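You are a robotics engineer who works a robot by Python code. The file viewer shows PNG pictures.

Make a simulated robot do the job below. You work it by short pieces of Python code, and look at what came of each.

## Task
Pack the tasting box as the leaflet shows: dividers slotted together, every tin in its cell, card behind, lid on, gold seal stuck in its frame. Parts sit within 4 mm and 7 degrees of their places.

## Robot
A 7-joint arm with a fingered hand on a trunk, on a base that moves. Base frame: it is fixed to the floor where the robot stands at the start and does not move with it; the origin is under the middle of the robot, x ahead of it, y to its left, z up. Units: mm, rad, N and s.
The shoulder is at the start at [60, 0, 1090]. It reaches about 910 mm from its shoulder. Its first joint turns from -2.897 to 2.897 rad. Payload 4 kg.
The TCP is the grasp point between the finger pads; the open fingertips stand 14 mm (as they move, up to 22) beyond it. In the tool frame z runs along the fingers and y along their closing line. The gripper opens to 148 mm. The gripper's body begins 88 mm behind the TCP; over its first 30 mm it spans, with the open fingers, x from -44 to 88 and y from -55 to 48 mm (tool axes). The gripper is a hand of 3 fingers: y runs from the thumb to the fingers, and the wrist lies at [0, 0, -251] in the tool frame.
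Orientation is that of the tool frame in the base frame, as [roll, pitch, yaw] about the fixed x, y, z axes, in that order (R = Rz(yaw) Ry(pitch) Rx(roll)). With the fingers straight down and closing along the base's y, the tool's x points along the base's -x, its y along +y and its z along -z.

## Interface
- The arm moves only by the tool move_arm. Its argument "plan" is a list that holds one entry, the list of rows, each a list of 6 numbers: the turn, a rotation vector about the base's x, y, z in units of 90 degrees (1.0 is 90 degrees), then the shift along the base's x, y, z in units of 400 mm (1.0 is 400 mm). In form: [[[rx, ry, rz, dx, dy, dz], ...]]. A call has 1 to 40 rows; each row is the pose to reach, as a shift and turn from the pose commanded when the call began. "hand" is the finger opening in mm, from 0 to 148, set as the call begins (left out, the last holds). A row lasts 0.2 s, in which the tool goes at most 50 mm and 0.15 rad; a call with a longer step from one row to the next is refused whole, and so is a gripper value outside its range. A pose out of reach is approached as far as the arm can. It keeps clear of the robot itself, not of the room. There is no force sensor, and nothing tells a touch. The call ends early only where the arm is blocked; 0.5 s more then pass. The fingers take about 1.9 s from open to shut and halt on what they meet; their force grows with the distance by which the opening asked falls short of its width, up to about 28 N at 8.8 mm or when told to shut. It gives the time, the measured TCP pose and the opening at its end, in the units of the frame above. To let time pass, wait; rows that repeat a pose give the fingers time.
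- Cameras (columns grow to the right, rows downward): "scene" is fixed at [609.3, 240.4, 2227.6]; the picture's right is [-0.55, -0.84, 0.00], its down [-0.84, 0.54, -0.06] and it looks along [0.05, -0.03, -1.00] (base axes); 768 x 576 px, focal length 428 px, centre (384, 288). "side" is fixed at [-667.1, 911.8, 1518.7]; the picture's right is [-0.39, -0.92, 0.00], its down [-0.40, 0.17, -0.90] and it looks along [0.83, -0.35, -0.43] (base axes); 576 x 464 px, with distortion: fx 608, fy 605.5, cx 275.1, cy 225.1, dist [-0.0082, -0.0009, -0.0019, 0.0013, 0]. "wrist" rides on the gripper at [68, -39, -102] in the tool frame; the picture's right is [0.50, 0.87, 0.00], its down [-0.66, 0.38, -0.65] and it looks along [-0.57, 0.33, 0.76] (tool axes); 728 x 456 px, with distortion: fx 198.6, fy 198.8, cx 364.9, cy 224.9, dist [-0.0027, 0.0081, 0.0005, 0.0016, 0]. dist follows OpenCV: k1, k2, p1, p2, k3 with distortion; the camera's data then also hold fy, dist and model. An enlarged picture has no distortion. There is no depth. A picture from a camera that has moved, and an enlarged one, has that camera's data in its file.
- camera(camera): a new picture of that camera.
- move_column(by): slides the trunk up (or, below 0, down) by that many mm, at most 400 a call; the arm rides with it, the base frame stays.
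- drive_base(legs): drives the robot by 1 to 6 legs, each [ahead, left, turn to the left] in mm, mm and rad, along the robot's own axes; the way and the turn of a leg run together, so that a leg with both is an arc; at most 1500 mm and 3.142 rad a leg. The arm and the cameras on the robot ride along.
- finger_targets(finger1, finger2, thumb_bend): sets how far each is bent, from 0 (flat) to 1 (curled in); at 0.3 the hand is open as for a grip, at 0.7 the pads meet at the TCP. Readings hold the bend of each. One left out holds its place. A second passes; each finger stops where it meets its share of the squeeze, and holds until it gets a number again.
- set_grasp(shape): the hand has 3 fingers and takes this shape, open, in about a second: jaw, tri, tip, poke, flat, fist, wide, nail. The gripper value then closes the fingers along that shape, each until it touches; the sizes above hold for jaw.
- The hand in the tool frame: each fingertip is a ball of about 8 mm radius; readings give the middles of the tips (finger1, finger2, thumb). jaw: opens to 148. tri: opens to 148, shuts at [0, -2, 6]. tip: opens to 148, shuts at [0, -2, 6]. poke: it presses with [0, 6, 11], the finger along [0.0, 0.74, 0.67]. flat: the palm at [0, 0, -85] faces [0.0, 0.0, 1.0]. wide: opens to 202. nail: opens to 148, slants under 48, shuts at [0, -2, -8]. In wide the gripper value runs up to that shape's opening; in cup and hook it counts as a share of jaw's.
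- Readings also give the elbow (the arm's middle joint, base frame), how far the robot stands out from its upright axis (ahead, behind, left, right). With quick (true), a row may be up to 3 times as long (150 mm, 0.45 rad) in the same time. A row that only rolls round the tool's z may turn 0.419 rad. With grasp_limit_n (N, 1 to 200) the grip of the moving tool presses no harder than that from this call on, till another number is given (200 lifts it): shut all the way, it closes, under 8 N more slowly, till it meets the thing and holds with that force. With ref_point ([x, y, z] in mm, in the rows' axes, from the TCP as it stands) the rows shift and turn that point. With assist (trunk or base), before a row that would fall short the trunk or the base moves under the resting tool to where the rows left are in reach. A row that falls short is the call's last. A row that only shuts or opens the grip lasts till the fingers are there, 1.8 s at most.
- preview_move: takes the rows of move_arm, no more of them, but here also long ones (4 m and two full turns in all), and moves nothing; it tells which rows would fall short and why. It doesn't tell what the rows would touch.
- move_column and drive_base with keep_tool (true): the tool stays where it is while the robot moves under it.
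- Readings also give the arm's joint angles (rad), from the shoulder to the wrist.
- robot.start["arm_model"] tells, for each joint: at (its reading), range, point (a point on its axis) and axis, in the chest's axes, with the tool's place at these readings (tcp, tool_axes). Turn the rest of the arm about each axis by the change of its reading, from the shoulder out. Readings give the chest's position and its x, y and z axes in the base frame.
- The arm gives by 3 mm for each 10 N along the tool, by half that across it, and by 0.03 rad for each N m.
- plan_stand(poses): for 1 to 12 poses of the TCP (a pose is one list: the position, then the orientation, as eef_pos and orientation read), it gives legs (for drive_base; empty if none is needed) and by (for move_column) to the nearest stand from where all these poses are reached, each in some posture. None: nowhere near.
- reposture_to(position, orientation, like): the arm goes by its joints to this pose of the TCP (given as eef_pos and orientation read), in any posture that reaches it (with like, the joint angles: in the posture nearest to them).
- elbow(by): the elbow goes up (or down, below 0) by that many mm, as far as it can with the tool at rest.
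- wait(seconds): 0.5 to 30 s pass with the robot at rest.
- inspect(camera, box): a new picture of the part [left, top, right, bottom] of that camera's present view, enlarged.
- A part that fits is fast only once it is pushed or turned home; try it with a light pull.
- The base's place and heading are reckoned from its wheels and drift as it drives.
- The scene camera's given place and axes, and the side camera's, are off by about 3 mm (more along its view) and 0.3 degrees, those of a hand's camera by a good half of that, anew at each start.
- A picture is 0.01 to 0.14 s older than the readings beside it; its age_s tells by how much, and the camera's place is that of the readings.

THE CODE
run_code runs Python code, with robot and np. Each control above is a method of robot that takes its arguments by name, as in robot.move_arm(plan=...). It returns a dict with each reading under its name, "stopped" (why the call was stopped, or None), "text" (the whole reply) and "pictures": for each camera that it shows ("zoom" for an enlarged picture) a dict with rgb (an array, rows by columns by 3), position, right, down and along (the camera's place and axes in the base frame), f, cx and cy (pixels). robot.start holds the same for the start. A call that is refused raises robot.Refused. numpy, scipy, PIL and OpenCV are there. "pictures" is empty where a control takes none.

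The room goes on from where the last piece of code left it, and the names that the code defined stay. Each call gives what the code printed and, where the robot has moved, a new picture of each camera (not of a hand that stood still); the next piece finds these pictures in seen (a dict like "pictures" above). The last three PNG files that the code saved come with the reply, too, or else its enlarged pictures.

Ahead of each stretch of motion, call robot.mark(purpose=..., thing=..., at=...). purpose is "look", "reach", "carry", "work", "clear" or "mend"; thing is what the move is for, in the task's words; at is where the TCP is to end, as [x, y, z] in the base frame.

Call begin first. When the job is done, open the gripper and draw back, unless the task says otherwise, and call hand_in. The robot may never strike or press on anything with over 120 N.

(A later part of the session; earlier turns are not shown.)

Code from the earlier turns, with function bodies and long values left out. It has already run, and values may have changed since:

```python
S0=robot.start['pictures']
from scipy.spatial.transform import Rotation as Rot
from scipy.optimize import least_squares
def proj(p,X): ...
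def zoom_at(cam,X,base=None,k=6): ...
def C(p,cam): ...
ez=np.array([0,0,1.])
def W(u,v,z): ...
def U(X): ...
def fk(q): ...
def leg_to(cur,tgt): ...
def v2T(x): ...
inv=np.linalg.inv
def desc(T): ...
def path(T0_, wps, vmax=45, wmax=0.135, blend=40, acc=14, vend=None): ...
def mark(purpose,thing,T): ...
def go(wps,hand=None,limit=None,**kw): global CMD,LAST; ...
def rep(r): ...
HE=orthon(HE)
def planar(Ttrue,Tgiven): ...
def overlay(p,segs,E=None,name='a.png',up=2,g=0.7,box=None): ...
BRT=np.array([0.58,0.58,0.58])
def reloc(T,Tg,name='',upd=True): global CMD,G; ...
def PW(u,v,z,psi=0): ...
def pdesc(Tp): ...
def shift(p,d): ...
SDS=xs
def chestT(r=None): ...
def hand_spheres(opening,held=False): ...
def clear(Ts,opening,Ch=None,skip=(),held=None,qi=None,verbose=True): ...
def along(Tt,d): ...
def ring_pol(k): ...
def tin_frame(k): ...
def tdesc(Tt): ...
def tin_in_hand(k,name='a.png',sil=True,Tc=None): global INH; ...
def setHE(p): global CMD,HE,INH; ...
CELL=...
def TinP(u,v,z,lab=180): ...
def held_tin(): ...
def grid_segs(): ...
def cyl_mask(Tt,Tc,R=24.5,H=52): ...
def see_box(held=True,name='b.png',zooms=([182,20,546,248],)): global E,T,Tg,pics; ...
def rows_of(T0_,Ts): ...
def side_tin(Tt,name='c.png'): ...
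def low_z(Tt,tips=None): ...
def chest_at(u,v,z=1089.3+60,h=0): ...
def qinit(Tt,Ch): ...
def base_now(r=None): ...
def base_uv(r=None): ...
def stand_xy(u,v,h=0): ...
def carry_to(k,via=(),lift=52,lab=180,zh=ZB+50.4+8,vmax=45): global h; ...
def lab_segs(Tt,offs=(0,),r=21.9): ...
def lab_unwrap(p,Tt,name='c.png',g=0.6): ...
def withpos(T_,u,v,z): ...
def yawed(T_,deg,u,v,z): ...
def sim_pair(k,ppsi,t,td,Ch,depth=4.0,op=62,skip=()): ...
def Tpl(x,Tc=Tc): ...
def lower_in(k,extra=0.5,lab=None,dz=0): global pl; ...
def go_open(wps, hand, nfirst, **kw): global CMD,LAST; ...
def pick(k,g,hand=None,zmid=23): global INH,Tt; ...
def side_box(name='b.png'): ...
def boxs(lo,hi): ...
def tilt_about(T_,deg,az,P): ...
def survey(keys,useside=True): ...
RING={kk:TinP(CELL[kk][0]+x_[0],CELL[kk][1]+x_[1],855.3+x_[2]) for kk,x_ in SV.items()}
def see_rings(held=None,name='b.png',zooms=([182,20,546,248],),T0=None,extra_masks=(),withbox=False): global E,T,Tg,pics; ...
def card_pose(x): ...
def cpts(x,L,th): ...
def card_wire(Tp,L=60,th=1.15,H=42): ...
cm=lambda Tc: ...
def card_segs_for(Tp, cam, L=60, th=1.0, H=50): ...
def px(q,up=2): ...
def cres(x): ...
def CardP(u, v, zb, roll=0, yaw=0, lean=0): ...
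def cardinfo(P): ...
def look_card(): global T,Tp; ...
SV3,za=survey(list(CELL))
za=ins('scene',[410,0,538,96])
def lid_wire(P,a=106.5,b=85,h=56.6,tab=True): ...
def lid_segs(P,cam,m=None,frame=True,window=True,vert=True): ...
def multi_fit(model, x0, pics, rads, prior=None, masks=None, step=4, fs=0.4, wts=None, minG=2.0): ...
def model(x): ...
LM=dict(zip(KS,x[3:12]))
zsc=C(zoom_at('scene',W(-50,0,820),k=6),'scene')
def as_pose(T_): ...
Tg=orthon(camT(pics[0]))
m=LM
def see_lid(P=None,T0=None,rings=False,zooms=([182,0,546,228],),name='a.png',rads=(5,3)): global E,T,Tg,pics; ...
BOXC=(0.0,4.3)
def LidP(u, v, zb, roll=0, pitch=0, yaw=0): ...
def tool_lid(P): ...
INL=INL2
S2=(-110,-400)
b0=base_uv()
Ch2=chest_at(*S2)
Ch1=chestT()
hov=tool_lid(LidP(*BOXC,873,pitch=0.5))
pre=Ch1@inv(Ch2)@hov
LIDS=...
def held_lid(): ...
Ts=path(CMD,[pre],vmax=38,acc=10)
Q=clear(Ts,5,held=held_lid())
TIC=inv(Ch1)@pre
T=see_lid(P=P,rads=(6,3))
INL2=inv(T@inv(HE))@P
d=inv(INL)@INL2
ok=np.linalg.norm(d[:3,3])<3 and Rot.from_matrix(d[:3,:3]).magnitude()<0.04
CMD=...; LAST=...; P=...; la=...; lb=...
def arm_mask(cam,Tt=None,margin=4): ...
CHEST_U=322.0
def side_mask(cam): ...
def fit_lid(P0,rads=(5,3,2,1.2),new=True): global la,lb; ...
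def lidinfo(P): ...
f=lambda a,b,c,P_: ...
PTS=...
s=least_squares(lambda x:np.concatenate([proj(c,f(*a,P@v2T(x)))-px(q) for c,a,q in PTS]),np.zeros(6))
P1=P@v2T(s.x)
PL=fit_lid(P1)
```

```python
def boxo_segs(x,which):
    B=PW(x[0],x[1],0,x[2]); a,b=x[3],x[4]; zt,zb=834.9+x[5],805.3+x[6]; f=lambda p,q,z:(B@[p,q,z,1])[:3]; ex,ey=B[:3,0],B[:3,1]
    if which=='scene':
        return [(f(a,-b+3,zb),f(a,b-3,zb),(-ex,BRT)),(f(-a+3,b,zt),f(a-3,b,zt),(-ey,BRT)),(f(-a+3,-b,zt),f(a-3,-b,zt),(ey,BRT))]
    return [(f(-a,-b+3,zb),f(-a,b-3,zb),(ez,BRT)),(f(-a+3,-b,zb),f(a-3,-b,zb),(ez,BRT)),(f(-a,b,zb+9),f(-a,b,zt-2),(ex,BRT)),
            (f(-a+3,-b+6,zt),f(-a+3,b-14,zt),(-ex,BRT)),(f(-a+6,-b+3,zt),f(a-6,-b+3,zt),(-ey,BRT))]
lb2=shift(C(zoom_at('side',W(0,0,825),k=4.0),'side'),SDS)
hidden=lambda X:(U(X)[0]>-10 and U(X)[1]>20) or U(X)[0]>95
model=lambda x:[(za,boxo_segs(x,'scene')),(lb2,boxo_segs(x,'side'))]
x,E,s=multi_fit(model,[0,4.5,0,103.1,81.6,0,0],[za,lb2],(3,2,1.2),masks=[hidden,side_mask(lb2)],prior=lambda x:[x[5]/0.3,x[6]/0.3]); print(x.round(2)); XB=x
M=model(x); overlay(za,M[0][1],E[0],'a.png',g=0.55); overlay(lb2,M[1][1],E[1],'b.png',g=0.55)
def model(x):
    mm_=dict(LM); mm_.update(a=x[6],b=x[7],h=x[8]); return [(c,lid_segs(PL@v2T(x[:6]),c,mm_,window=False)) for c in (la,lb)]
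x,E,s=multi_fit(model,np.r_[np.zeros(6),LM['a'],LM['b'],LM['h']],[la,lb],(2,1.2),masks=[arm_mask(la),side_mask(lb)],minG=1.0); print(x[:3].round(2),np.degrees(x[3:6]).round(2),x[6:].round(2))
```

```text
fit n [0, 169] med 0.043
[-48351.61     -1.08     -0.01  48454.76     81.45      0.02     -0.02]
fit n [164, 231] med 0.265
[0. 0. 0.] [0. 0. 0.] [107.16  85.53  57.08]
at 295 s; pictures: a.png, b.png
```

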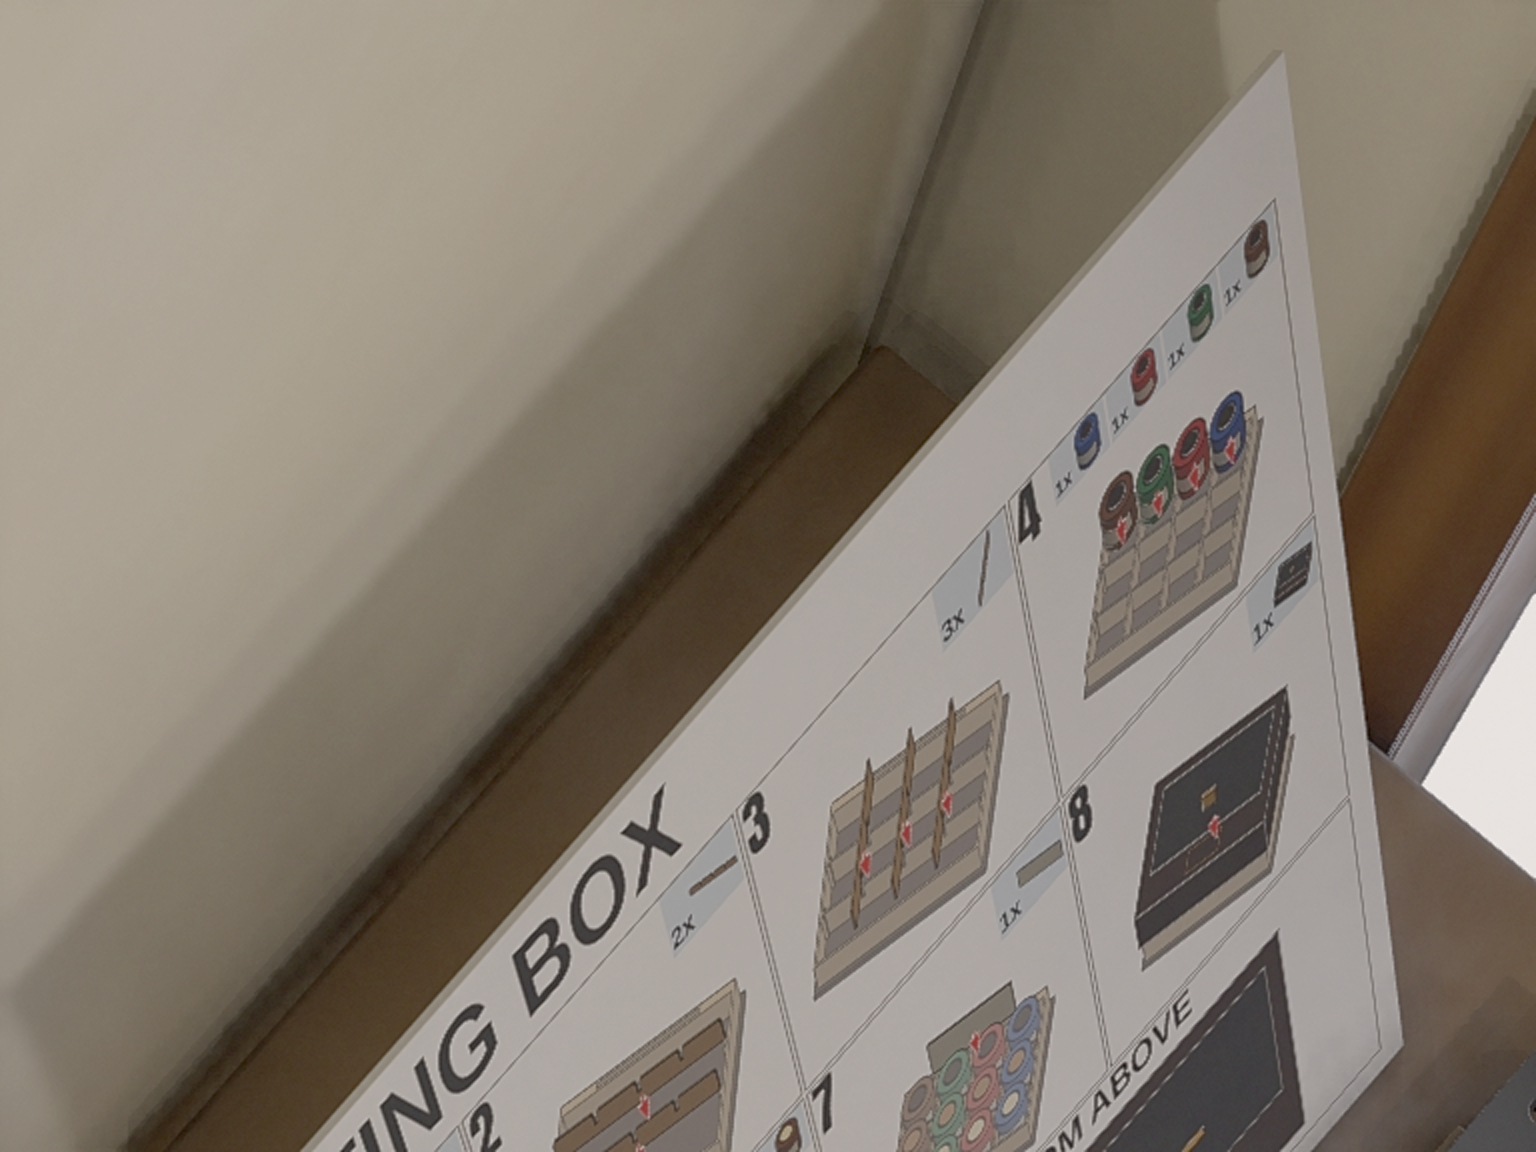

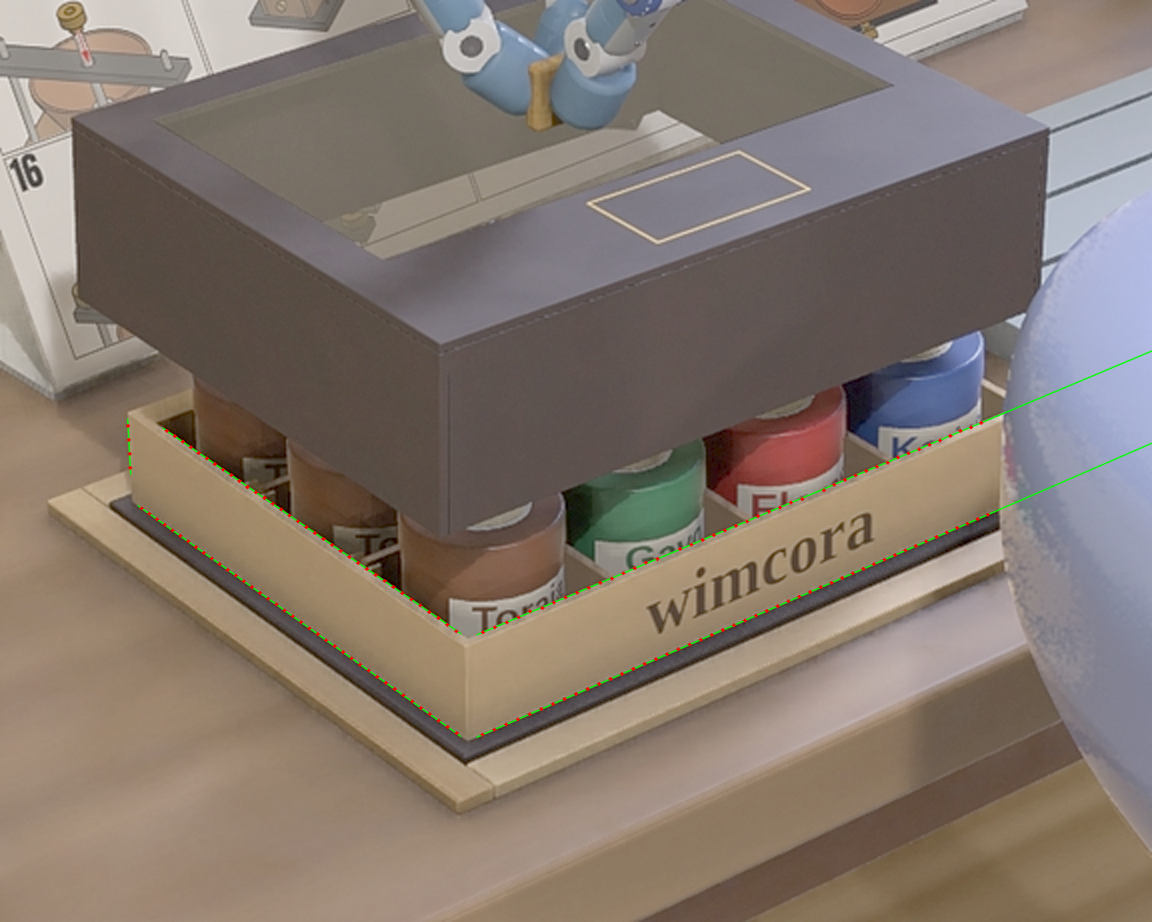

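```python
_lid_segs=lid_segs
def lid_segs_f(P,P0,cam,m=None,**kw):
    # edges chosen as seen at P0, then carried along to P
    D=P@inv(P0); S=_lid_segs(P0,cam,m,**kw); tf=lambda X:D[:3,:3]@X+D[:3,3]
    return [(tf(a),tf(b),p) for a,b,p in S]
def fit_lid(P0,rads=(5,3,2,1.2),new=True):
    global la,lb
    if new: la=C(zoom_at('scene',W(0,0,P0[2,3]-20),k=5.3),'scene'); lb=shift(C(zoom_at('side',W(0,0,P0[2,3]-45),k=4.0),'side'),SDS)
    model=lambda x:[(c,lid_segs_f(P0@v2T(x),P0,c,window=False,vert=(c is lb))) for c in (la,lb)]
    x,E,s=multi_fit(model,np.zeros(6),[la,lb],rads,masks=[arm_mask(la),side_mask(lb)],minG=1.0)
    M=model(x); overlay(la,M[0][1],E[0],'a.png',g=0.55); overlay(lb,M[1][1],E[1],'b.png',g=0.55)
    return P0@v2T(x)
PL=fit_lid(PL,new=False); lidinfo(PL)
def model(x):
    mm_=dict(LM); mm_.update(a=x[6],b=x[7],h=x[8]); P0=PL@v2T([0,1.5,0,0,0,0]); return [(c,lid_segs_f(PL@v2T(x[:6]),P0,c,mm_,window=False,vert=(c is lb))) for c in (la,lb)]
x,E,s=multi_fit(model,np.r_[np.zeros(6),LM['a'],LM['b'],LM['h']],[la,lb],(2,1.2),masks=[arm_mask(la),side_mask(lb)],minG=1.0); print(x[:3].round(2),np.degrees(x[3:6]).round(2),x[6:].round(2))
model=lambda x:[(zsc,boxo_segs(x,'scene')),(lb2,boxo_segs(x,'side'))]
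x,E,s=multi_fit(model,[0,4.5,0,103.1,81.6,0,0],[zsc,lb2],(3,2,1.2),masks=[hidden,side_mask(lb2)],prior=lambda x:[x[5]/0.3,x[6]/0.3]); print(x.round(2)); XB=x
M=model(x); overlay(zsc,M[0][1],E[0],'c.png',g=0.55)
```

```text
fit n [145, 231] med 0.216
lid rim centre [  8.41   3.17 873.33] pitch,roll,yaw [0.05 1.29 0.32]
   FL [112.07 -79.95 875.59]   FR [-96.19 -78.77 870.91]   BL [113.    85.12 875.74]   BR [-95.26  86.3  871.07]
fit n [143, 233] med 0.188
[ 0.01 -0.04 -0.03] [-0.08  0.04  0.02] [107.27  85.73  56.95]
fit n [106, 169] med 0.07
[  0.04   4.58  -0.02 103.13  81.69   0.05   0.02]
at 295 s; pictures: a.png, b.png, c.png
```

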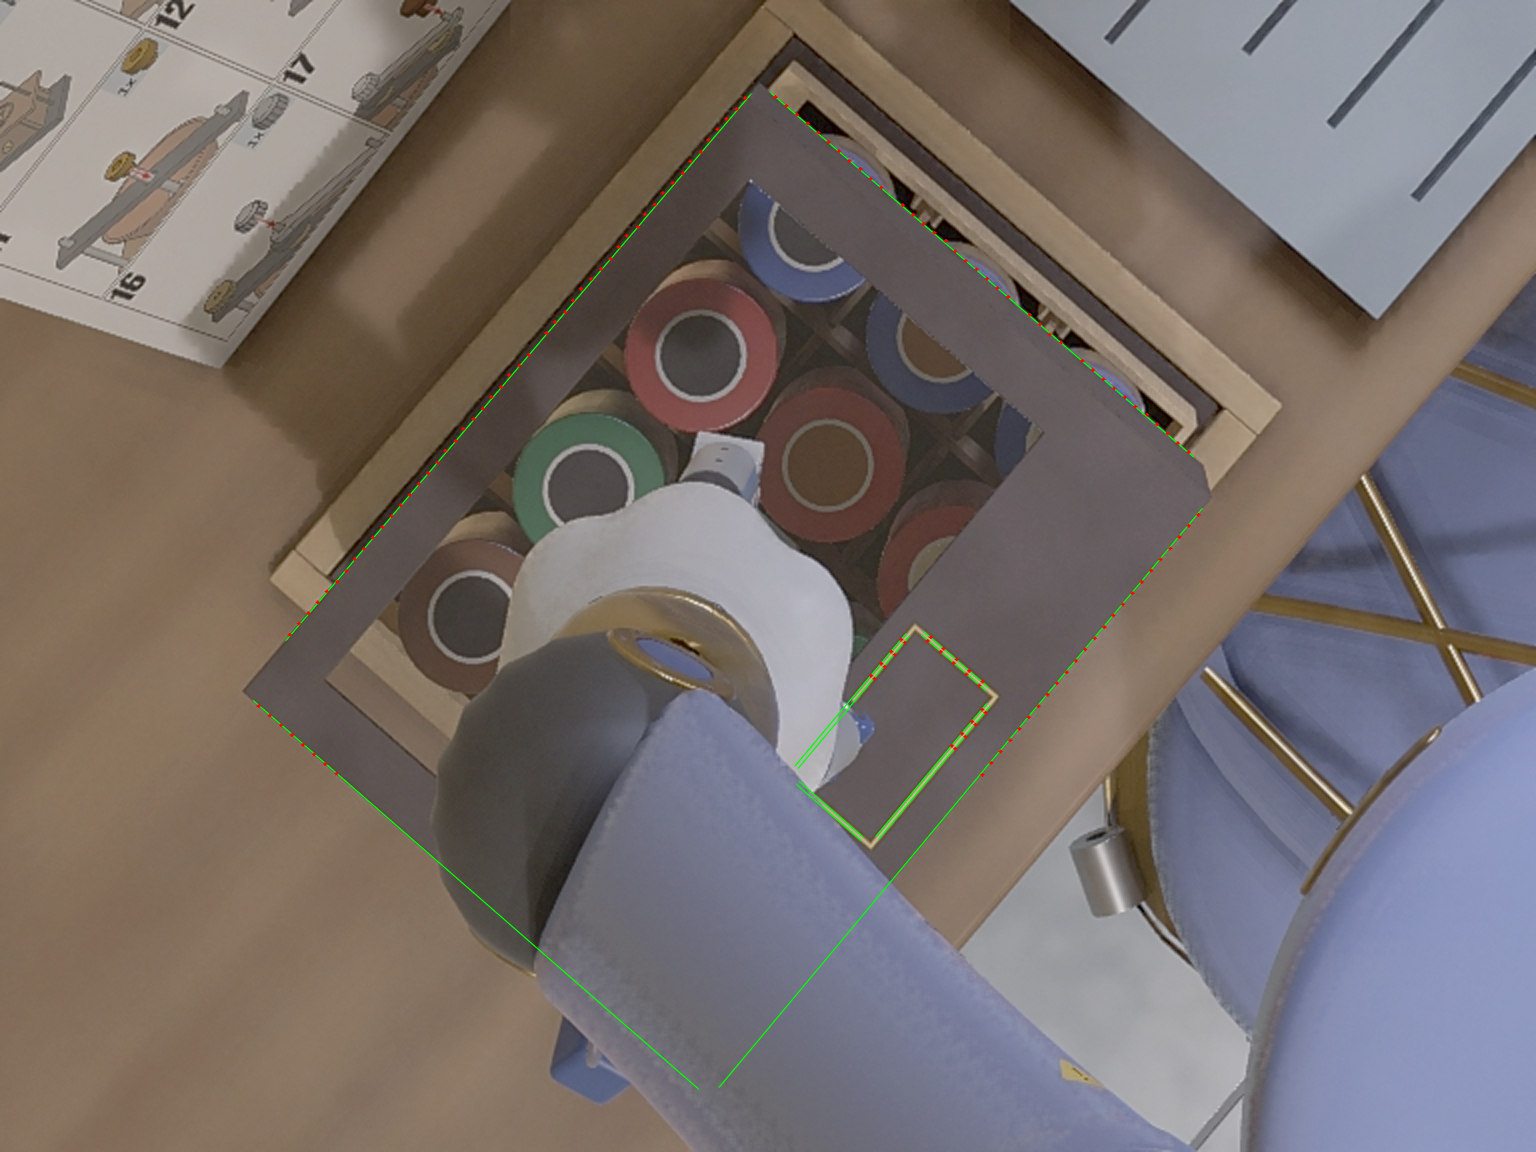

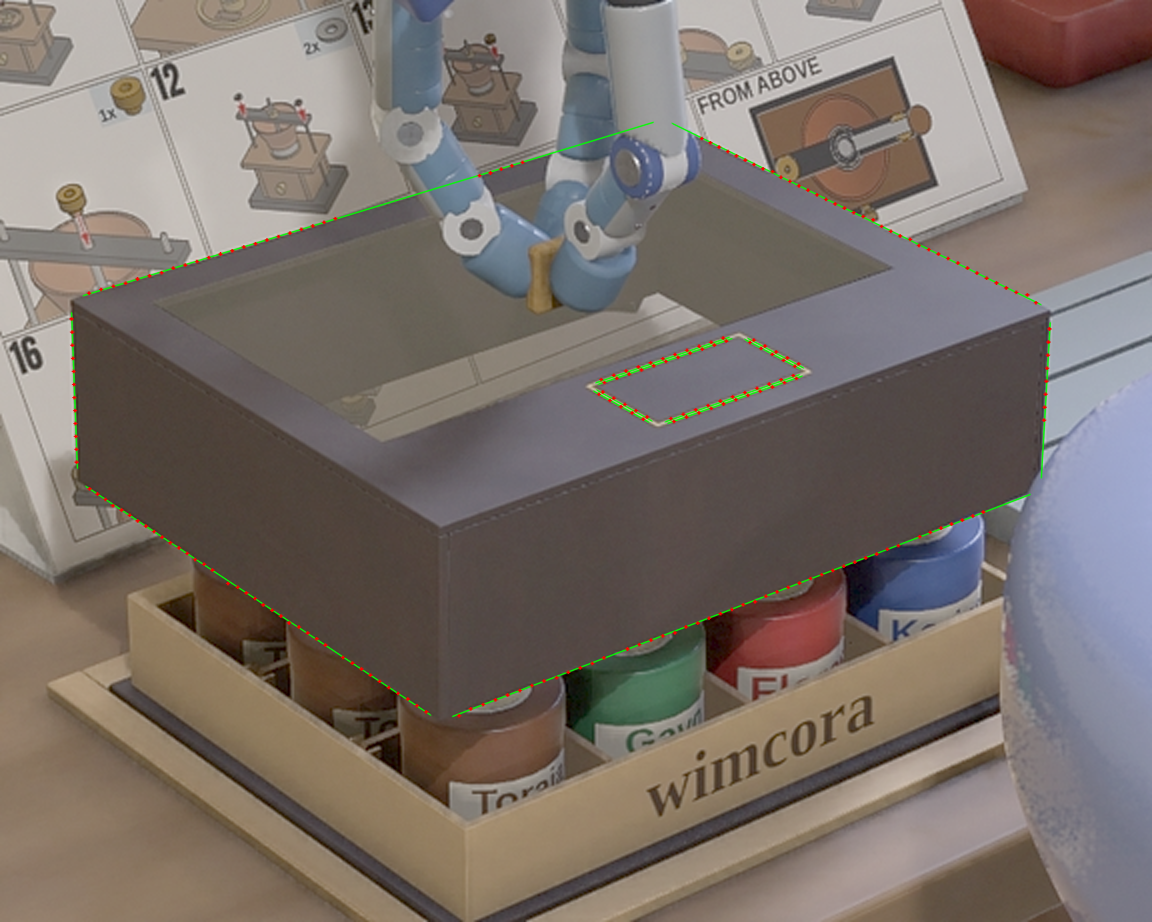

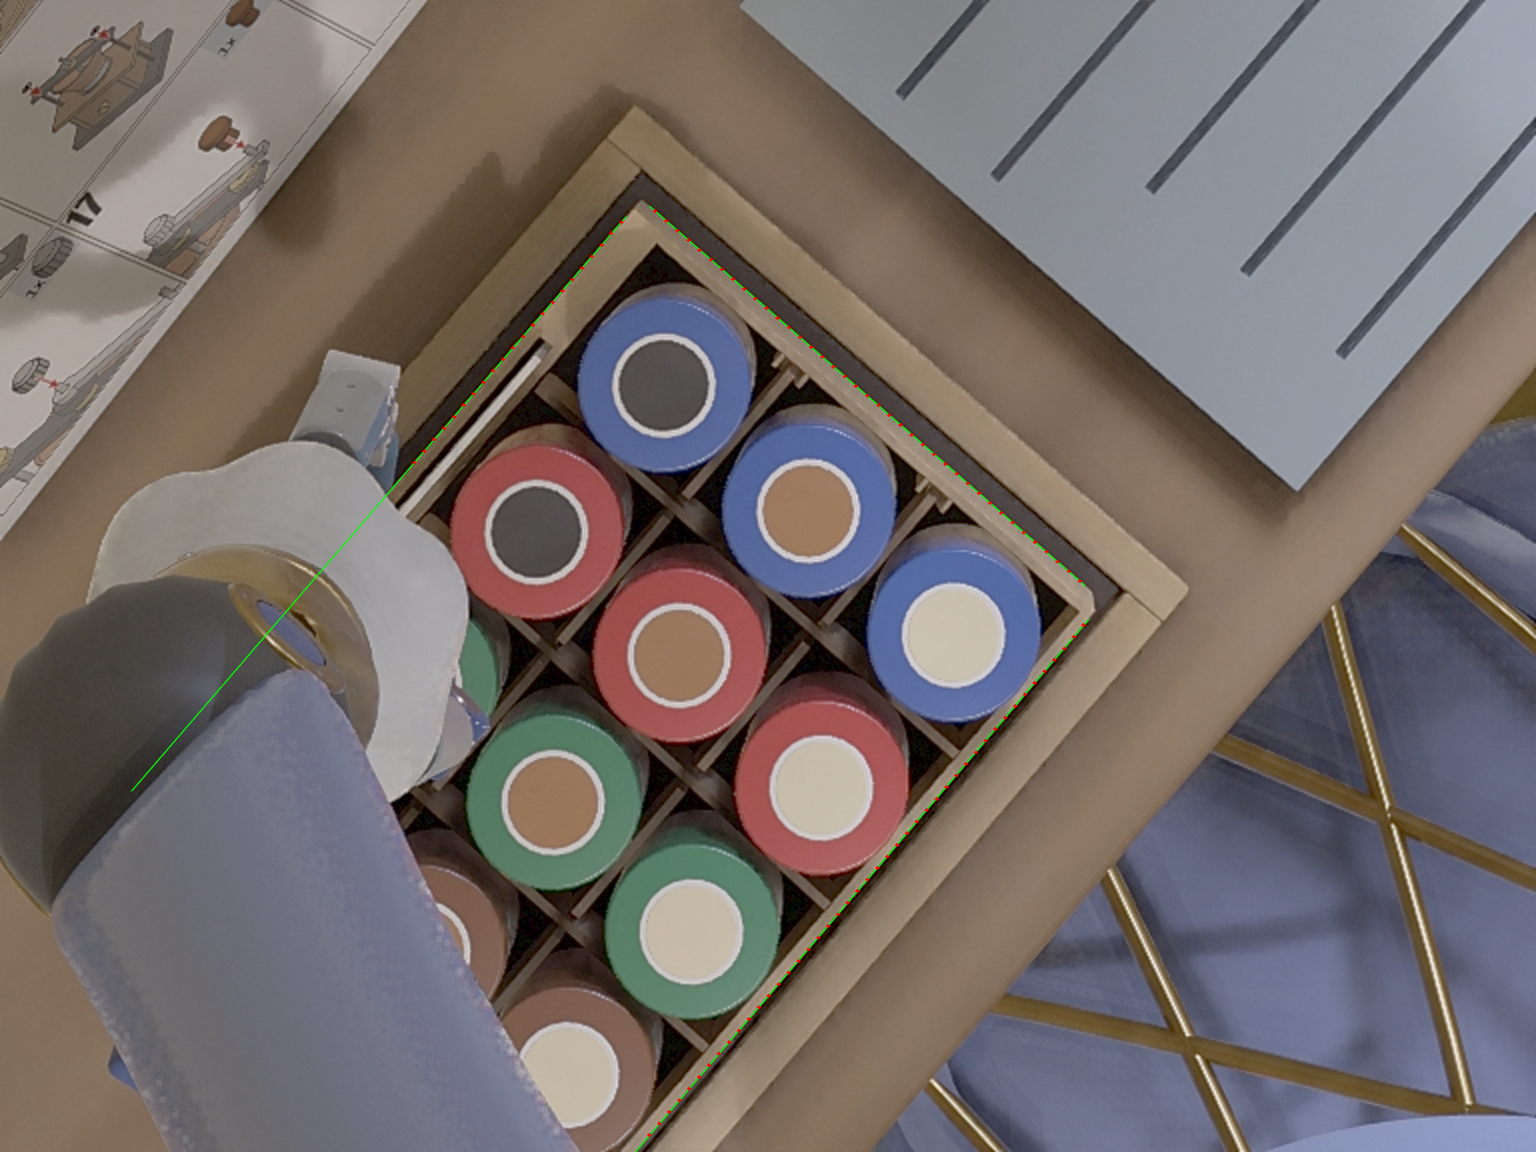

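```python
LM.update(a=107.25,b=85.7,h=57.0); BOXC=(0.04,4.58)
T=see_lid(P=PL,T0=PL@inv(INL2)@HE,rads=(6,3),name='c.png'); Tl=T.copy()
def window_mask(P,Tc):
    o=(inv(P)@Tc)[:3,3]
    def m_(X):
        x=(inv(P)@np.r_[X,1])[:3]; p=o+(x-o)*(0-o[2])/(x[2]-o[2])
        return not(abs(p[0])<LM['wx']-4 and LM['wf']+4<p[1]<LM['wb']-4)
    return m_
for kk in SV3: RING[kk]=TinP(CELL[kk][0]+SV3[kk][0],CELL[kk][1]+SV3[kk][1],855.4)
T=see_rings(T0=Tl,extra_masks=[window_mask(PL,Tl)],name='b.png')
print('lid by wrist:'); lidinfo(T@inv(Tl)@PL); print(desc(CMD)); print(desc(Tl@inv(HE)))
```

```text
fit n [239] med 0.266
fit n [236, 159] med 0.221
tool [  6.3    7.41 948.64   0.51   1.18  -3.95] minus cmd [-5.55 -1.87  0.85  0.12]
edgefit n [441, 419] med 0.279
tool [  7.54   3.46 948.39   0.31   1.5  149.39] minus cmd [-4.31 -5.81  0.6  -0.08]
lid by wrist:
lid rim centre [  8.55   2.48 873.03] pitch,roll,yaw [2.52 0.43 0.17]
   FL [112.57 -80.45 870.17]   FR [-95.92 -79.82 868.6 ]   BL [113.02  84.79 877.45]   BR [-95.48  85.42 875.89]
[ 11.85   9.27 947.79   0.39   1.3   11.91]
[  6.3    7.41 948.64   0.51   1.18  -3.95]
at 295 s; pictures: c.png, b.png
```

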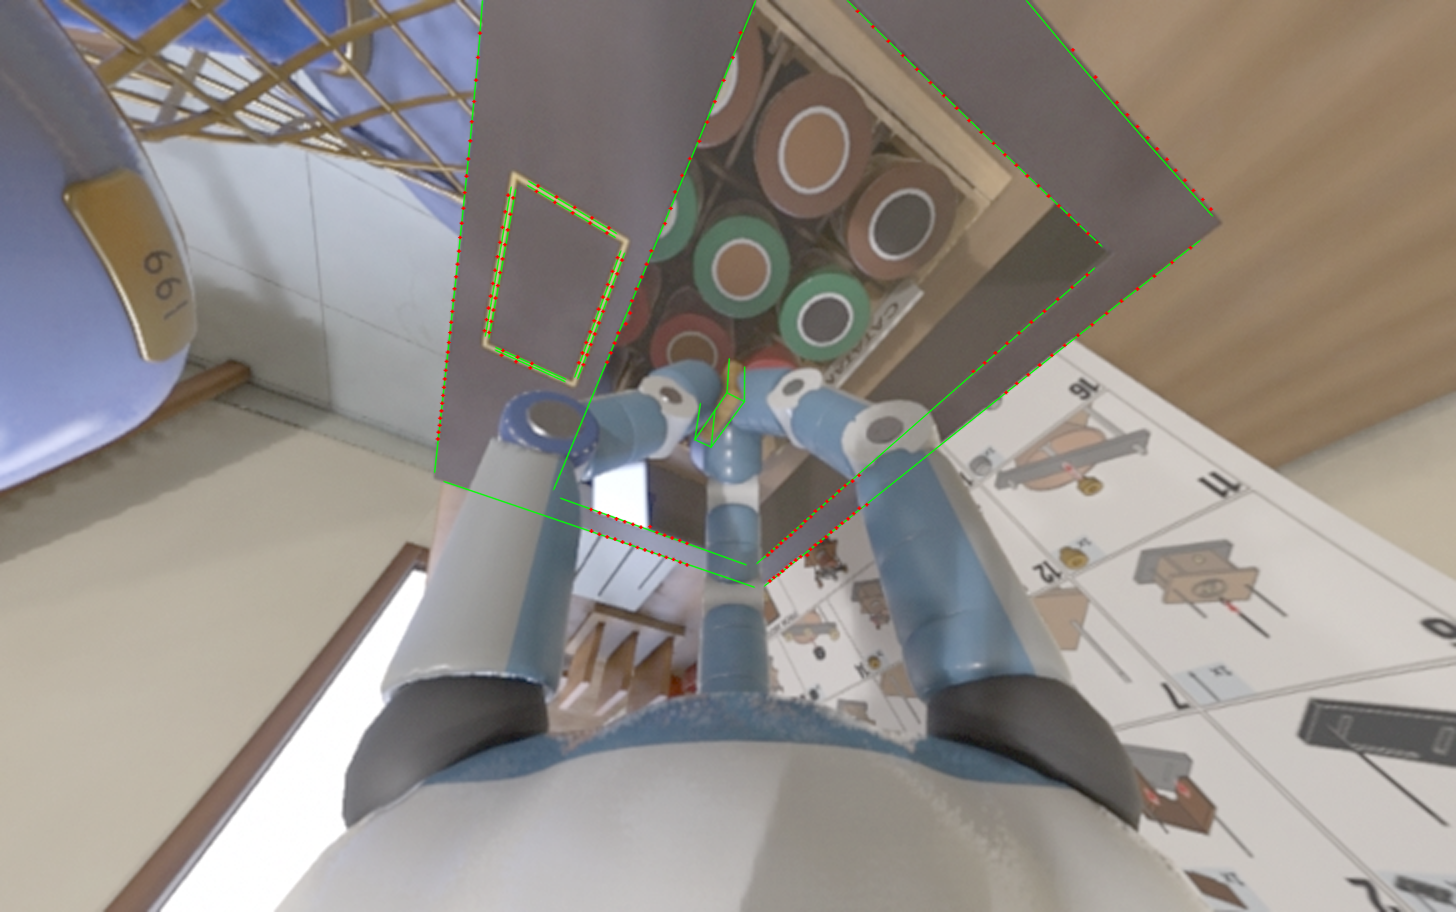

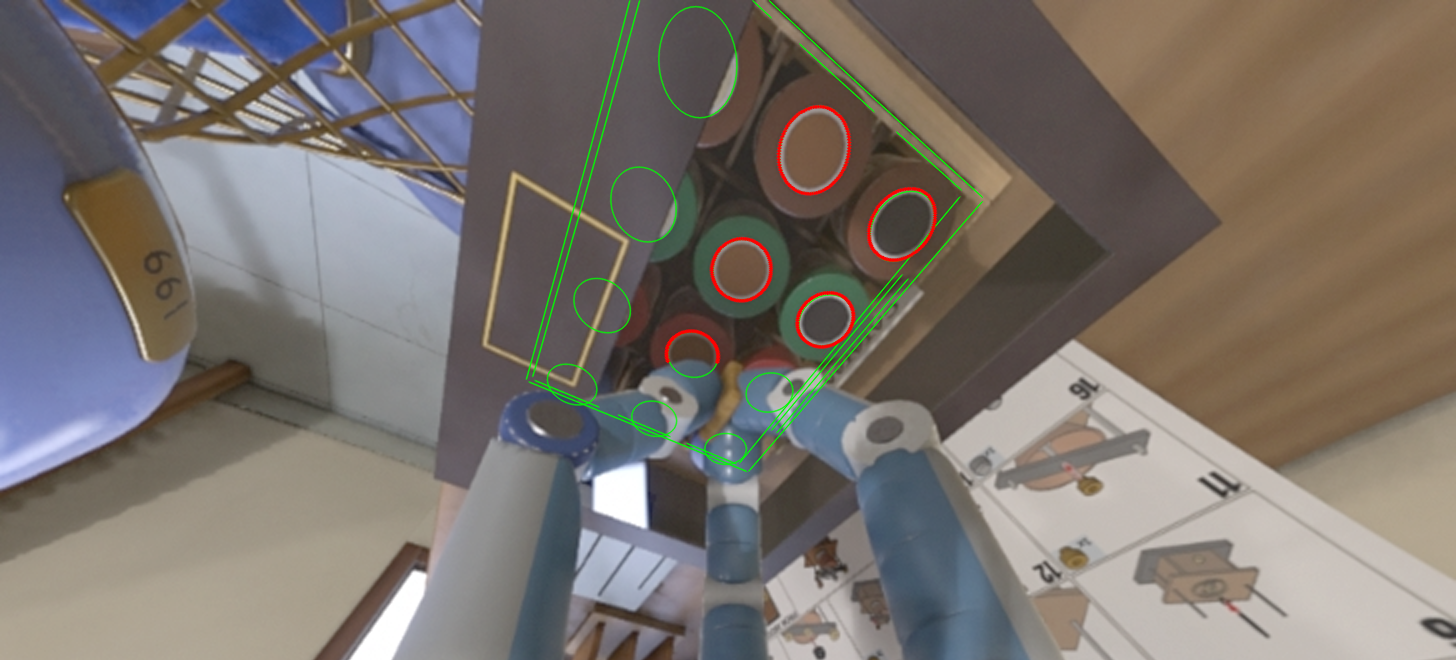

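```python
T=Tl; G=planar(T,Tg); reloc(T,Tg,'S2'); print(base_uv())
INL=inv(CMD)@PL; print(INL.round(3))
def LidAt(du,dv,zlow,roll,pitch,yaw=-0.02):
    zb=zlow+abs(np.radians(roll))*104+abs(np.radians(pitch))*82.5
    return LidP(BOXC[0]+du,BOXC[1]+dv,zb,roll,pitch,yaw)
w1=tool_lid(LidAt(-0.3,-0.3,860,1.3,0.8)); w2=tool_lid(LidAt(-0.7,-0.7,838,1.3,1.1))
wps=[(w1,8),(w2,9)]
for t_ in path(CMD,wps,blend=3,acc=6): lidinfo(t_@INL)
mark('carry','lid',tool_lid(LidP(*BOXC,805.3)))
r=go(wps,blend=3,acc=6)
PL=fit_lid(CMD@INL); lidinfo(PL)
```

```text
vision [  6.3    7.41 948.64   0.51   1.18  -3.95] | minus cmd [-5.55 -1.87  0.85  0.12]
[-104.71 -401.33    0.17]
[[-1.   -0.   -0.02  0.84]
 [-0.    1.   -0.02 -3.9 ]
 [ 0.02 -0.02 -1.   18.33]
 [ 0.    0.    0.    1.  ]]
lid rim centre [  6.     3.48 870.66] pitch,roll,yaw [0.26 1.29 0.23]
   FL [109.9  -79.64 872.63]   FR [-98.55 -78.8  867.94]   BL [110.55  85.76 873.38]   BR [-97.9   86.6  868.69]
lid rim centre [  1.63   4.04 865.67] pitch,roll,yaw [0.64 1.3  0.06]
   FL [105.78 -78.77 867.11]   FR [-102.66  -78.54  862.39]   BL [105.92  86.62 868.95]   BR [-102.53   86.85  864.23]
lid rim centre [ -0.34   4.2  859.23] pitch,roll,yaw [ 0.86  1.3  -0.01]
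   FL [103.93 -78.47 860.36]   FR [-104.52  -78.51  855.63]   BL [103.84  86.91 862.84]   BR [-104.61   86.87  858.11]
lid rim centre [ -0.48   4.06 851.65] pitch,roll,yaw [ 0.97  1.3  -0.01]
   FL [103.79 -78.61 852.62]   FR [-104.66  -78.64  847.89]   BL [103.7   86.76 855.4 ]   BR [-104.75   86.73  850.67]
lid rim centre [ -0.61   3.93 844.83] pitch,roll,yaw [ 1.06  1.3  -0.01]
   FL [103.66 -78.74 845.67]   FR [-104.78  -78.77  840.94]   BL [103.57  86.63 848.73]   BR [-104.88   86.6   844.  ]
lid rim centre [ -0.66   3.88 841.94] pitch,roll,yaw [ 1.1   1.3  -0.01]
   FL [103.61 -78.79 842.72]   FR [-104.84  -78.82  837.99]   BL [103.52  86.58 845.9 ]   BR [-104.93   86.55  841.17]
t 296.1 read [  -3.58    8.05  917.01    0.06    0.25 -111.65] cmd [ -2.81   6.73 917.24   0.15   0.17] open 4.9 tips [[4.2, 3.1, 5.3], [-5.3, 3.3, 6.0], [-0.2, -12.7, 5.8]] q [-0.307, 0.445, -0.044, 2.213, 0.051, 0.482, 0.227] stop None
fit n [143, 216] med 0.18
lid rim centre [  0.19   3.67 842.36] pitch,roll,yaw [ 0.81  1.26 -0.11]
   FL [104.6  -78.83 843.49]   FR [-103.85  -79.21  838.92]   BL [104.24  86.55 845.81]   BR [-104.21   86.17  841.24]
at 296 s; pictures: scene, wrist, side, a.png, b.png
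```

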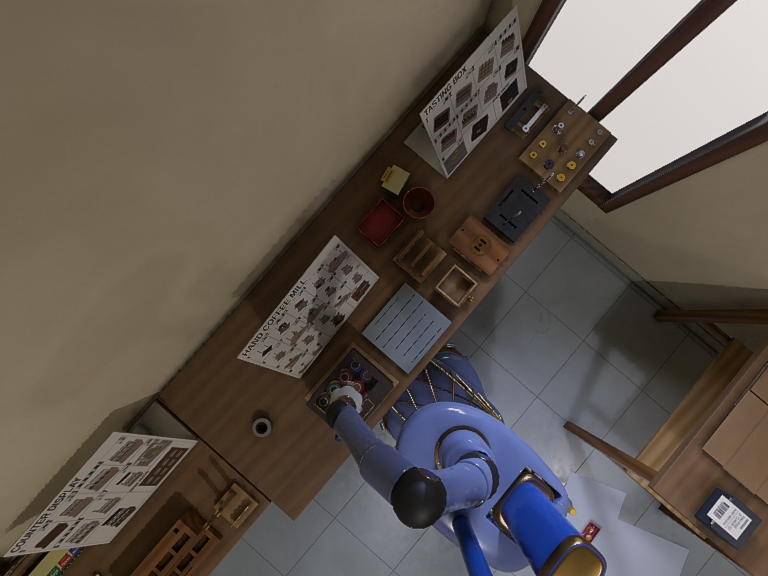

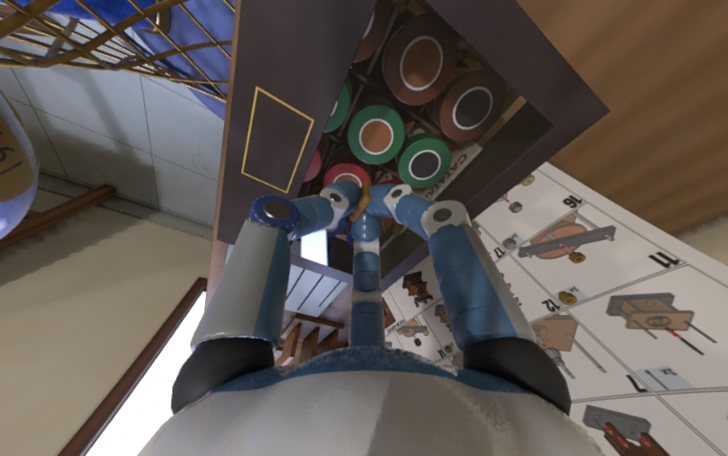

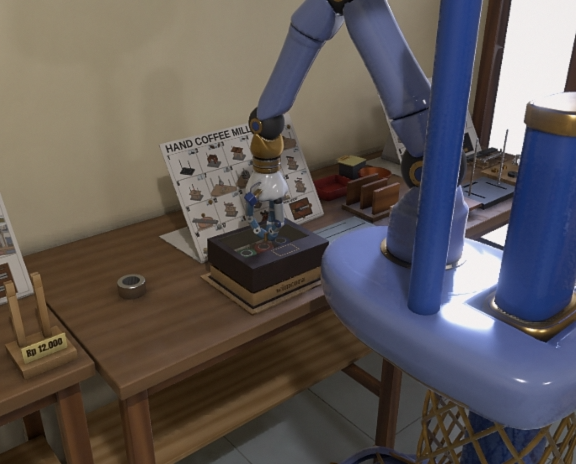

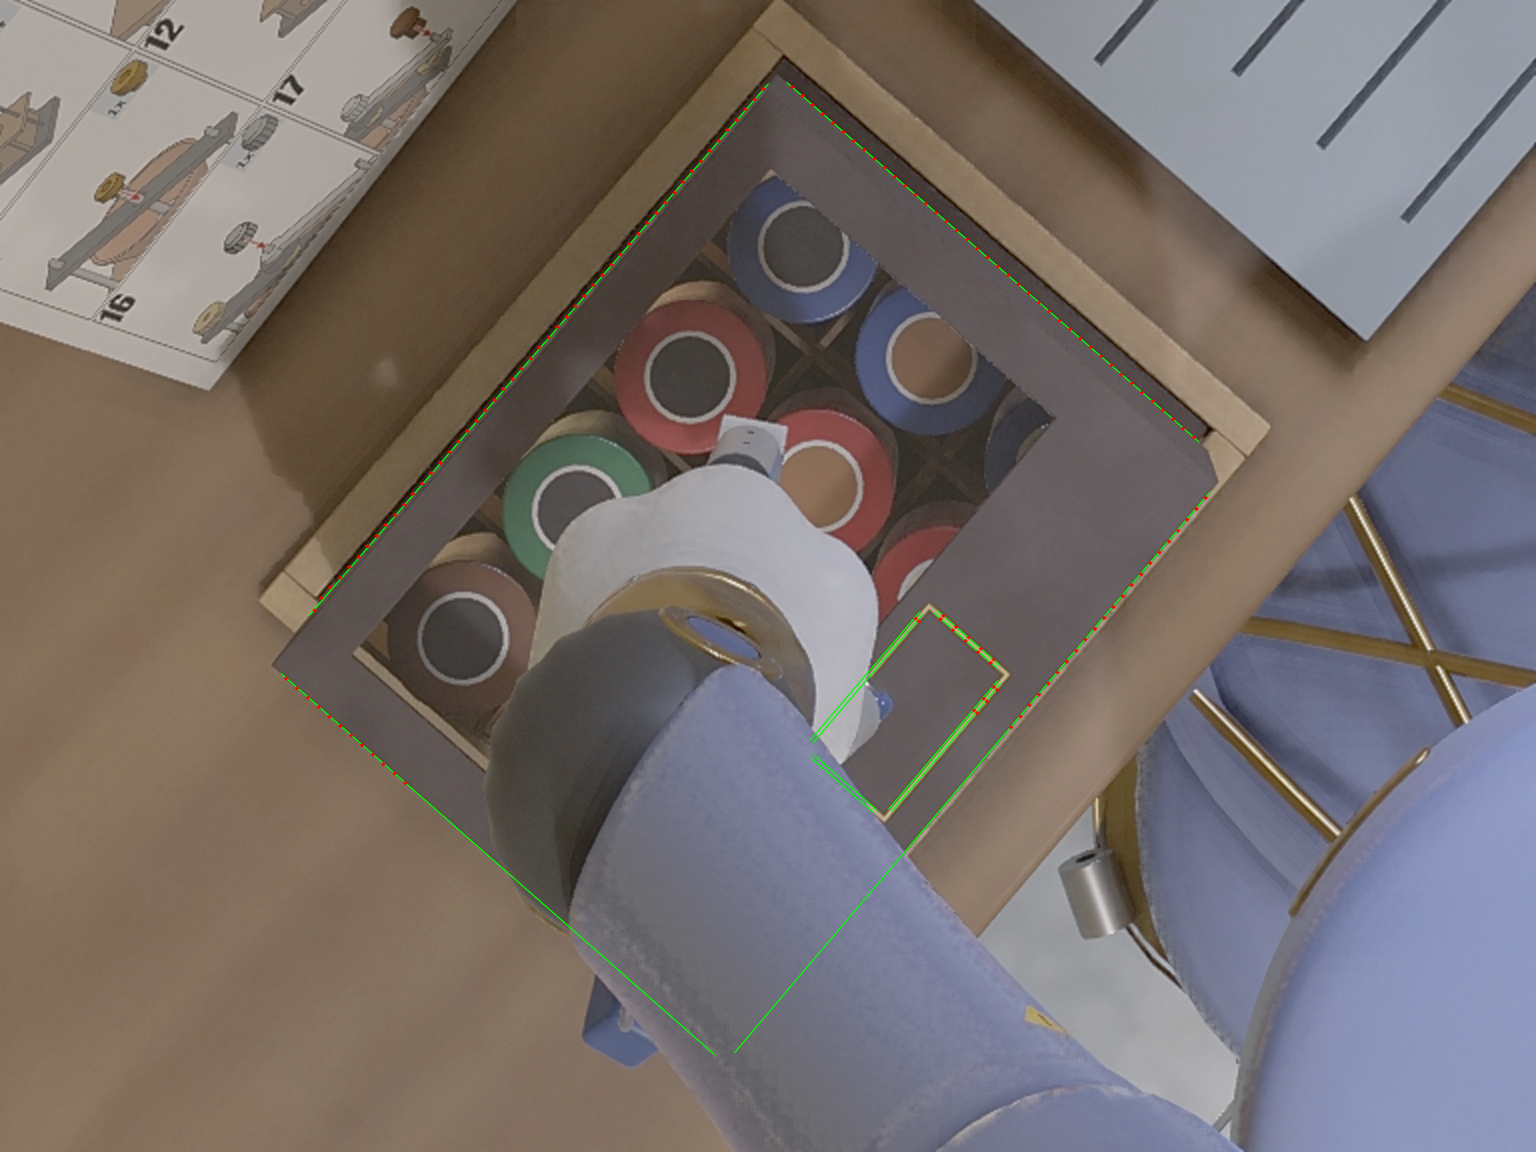

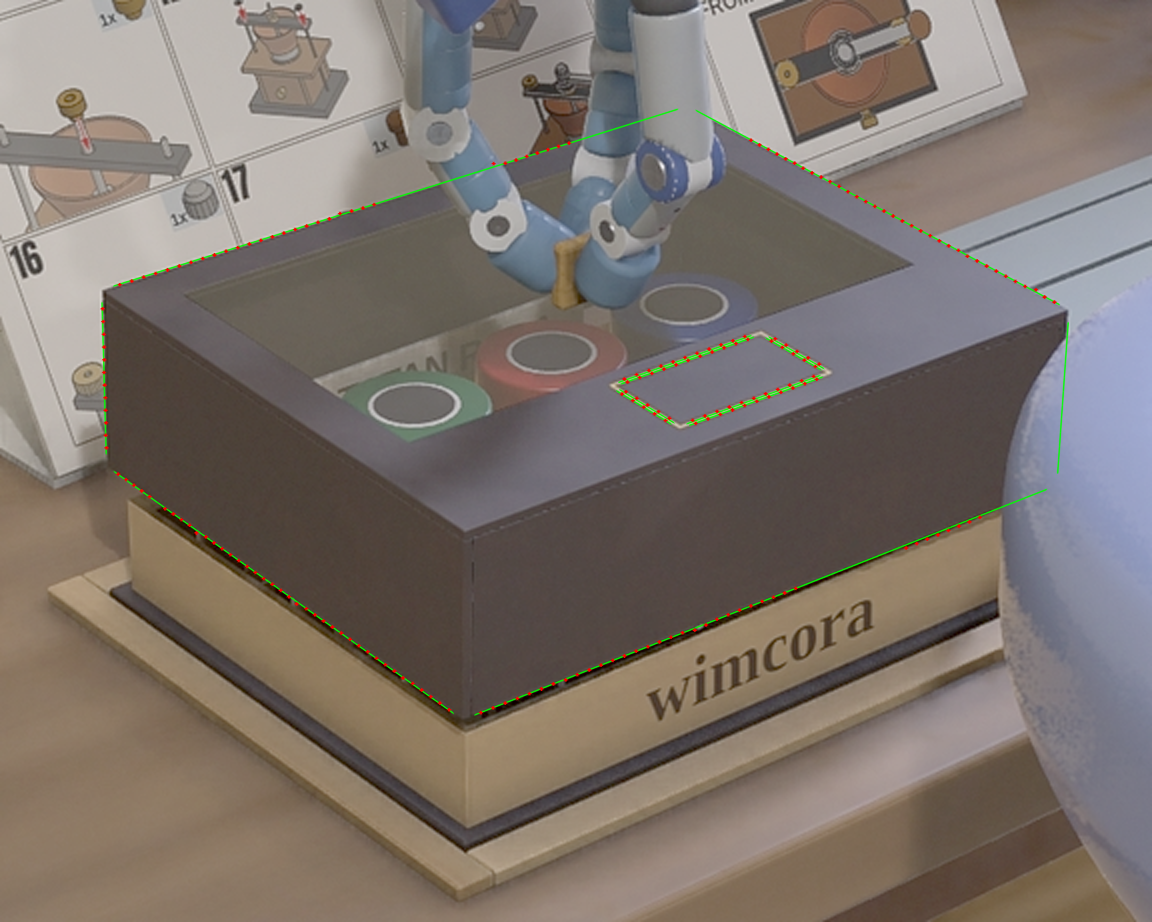

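```python
CMD=PL@inv(INL)
w=tool_lid(LidAt(-0.35,-0.35,832.9,1.26,0.95,-0.02)); lidinfo(w@INL)
r=go([(w,2.5)])
PL=fit_lid(CMD@INL,rads=(3,2,1.2)); lidinfo(PL)
```

```text
lid rim centre [ -0.31   4.23 836.55] pitch,roll,yaw [ 0.95  1.26 -0.01]
   FL [103.96 -78.44 837.48]   FR [-104.49  -78.48  832.89]   BL [103.87  86.94 840.22]   BR [-104.58   86.9   835.63]
t 297.0 read [  -5.64    8.06  910.31    0.06    0.43 -110.26] cmd [ -2.41   7.27 911.85   0.15   0.29] open 4.9 tips [[4.2, 3.1, 5.3], [-5.3, 3.3, 6.0], [-0.2, -12.7, 5.8]] q [-0.3, 0.463, -0.04, 2.215, 0.054, 0.463, 0.22] stop None
fit n [145, 225] med 0.256
lid rim centre [ -0.93   4.21 835.76] pitch,roll,yaw [ 0.97  1.38 -0.04]
   FL [103.38 -78.4  836.88]   FR [-105.06  -78.55  831.85]   BL [103.19  86.98 839.67]   BR [-105.25   86.83  834.64]
at 297 s; pictures: scene, wrist, side, a.png, b.png
```

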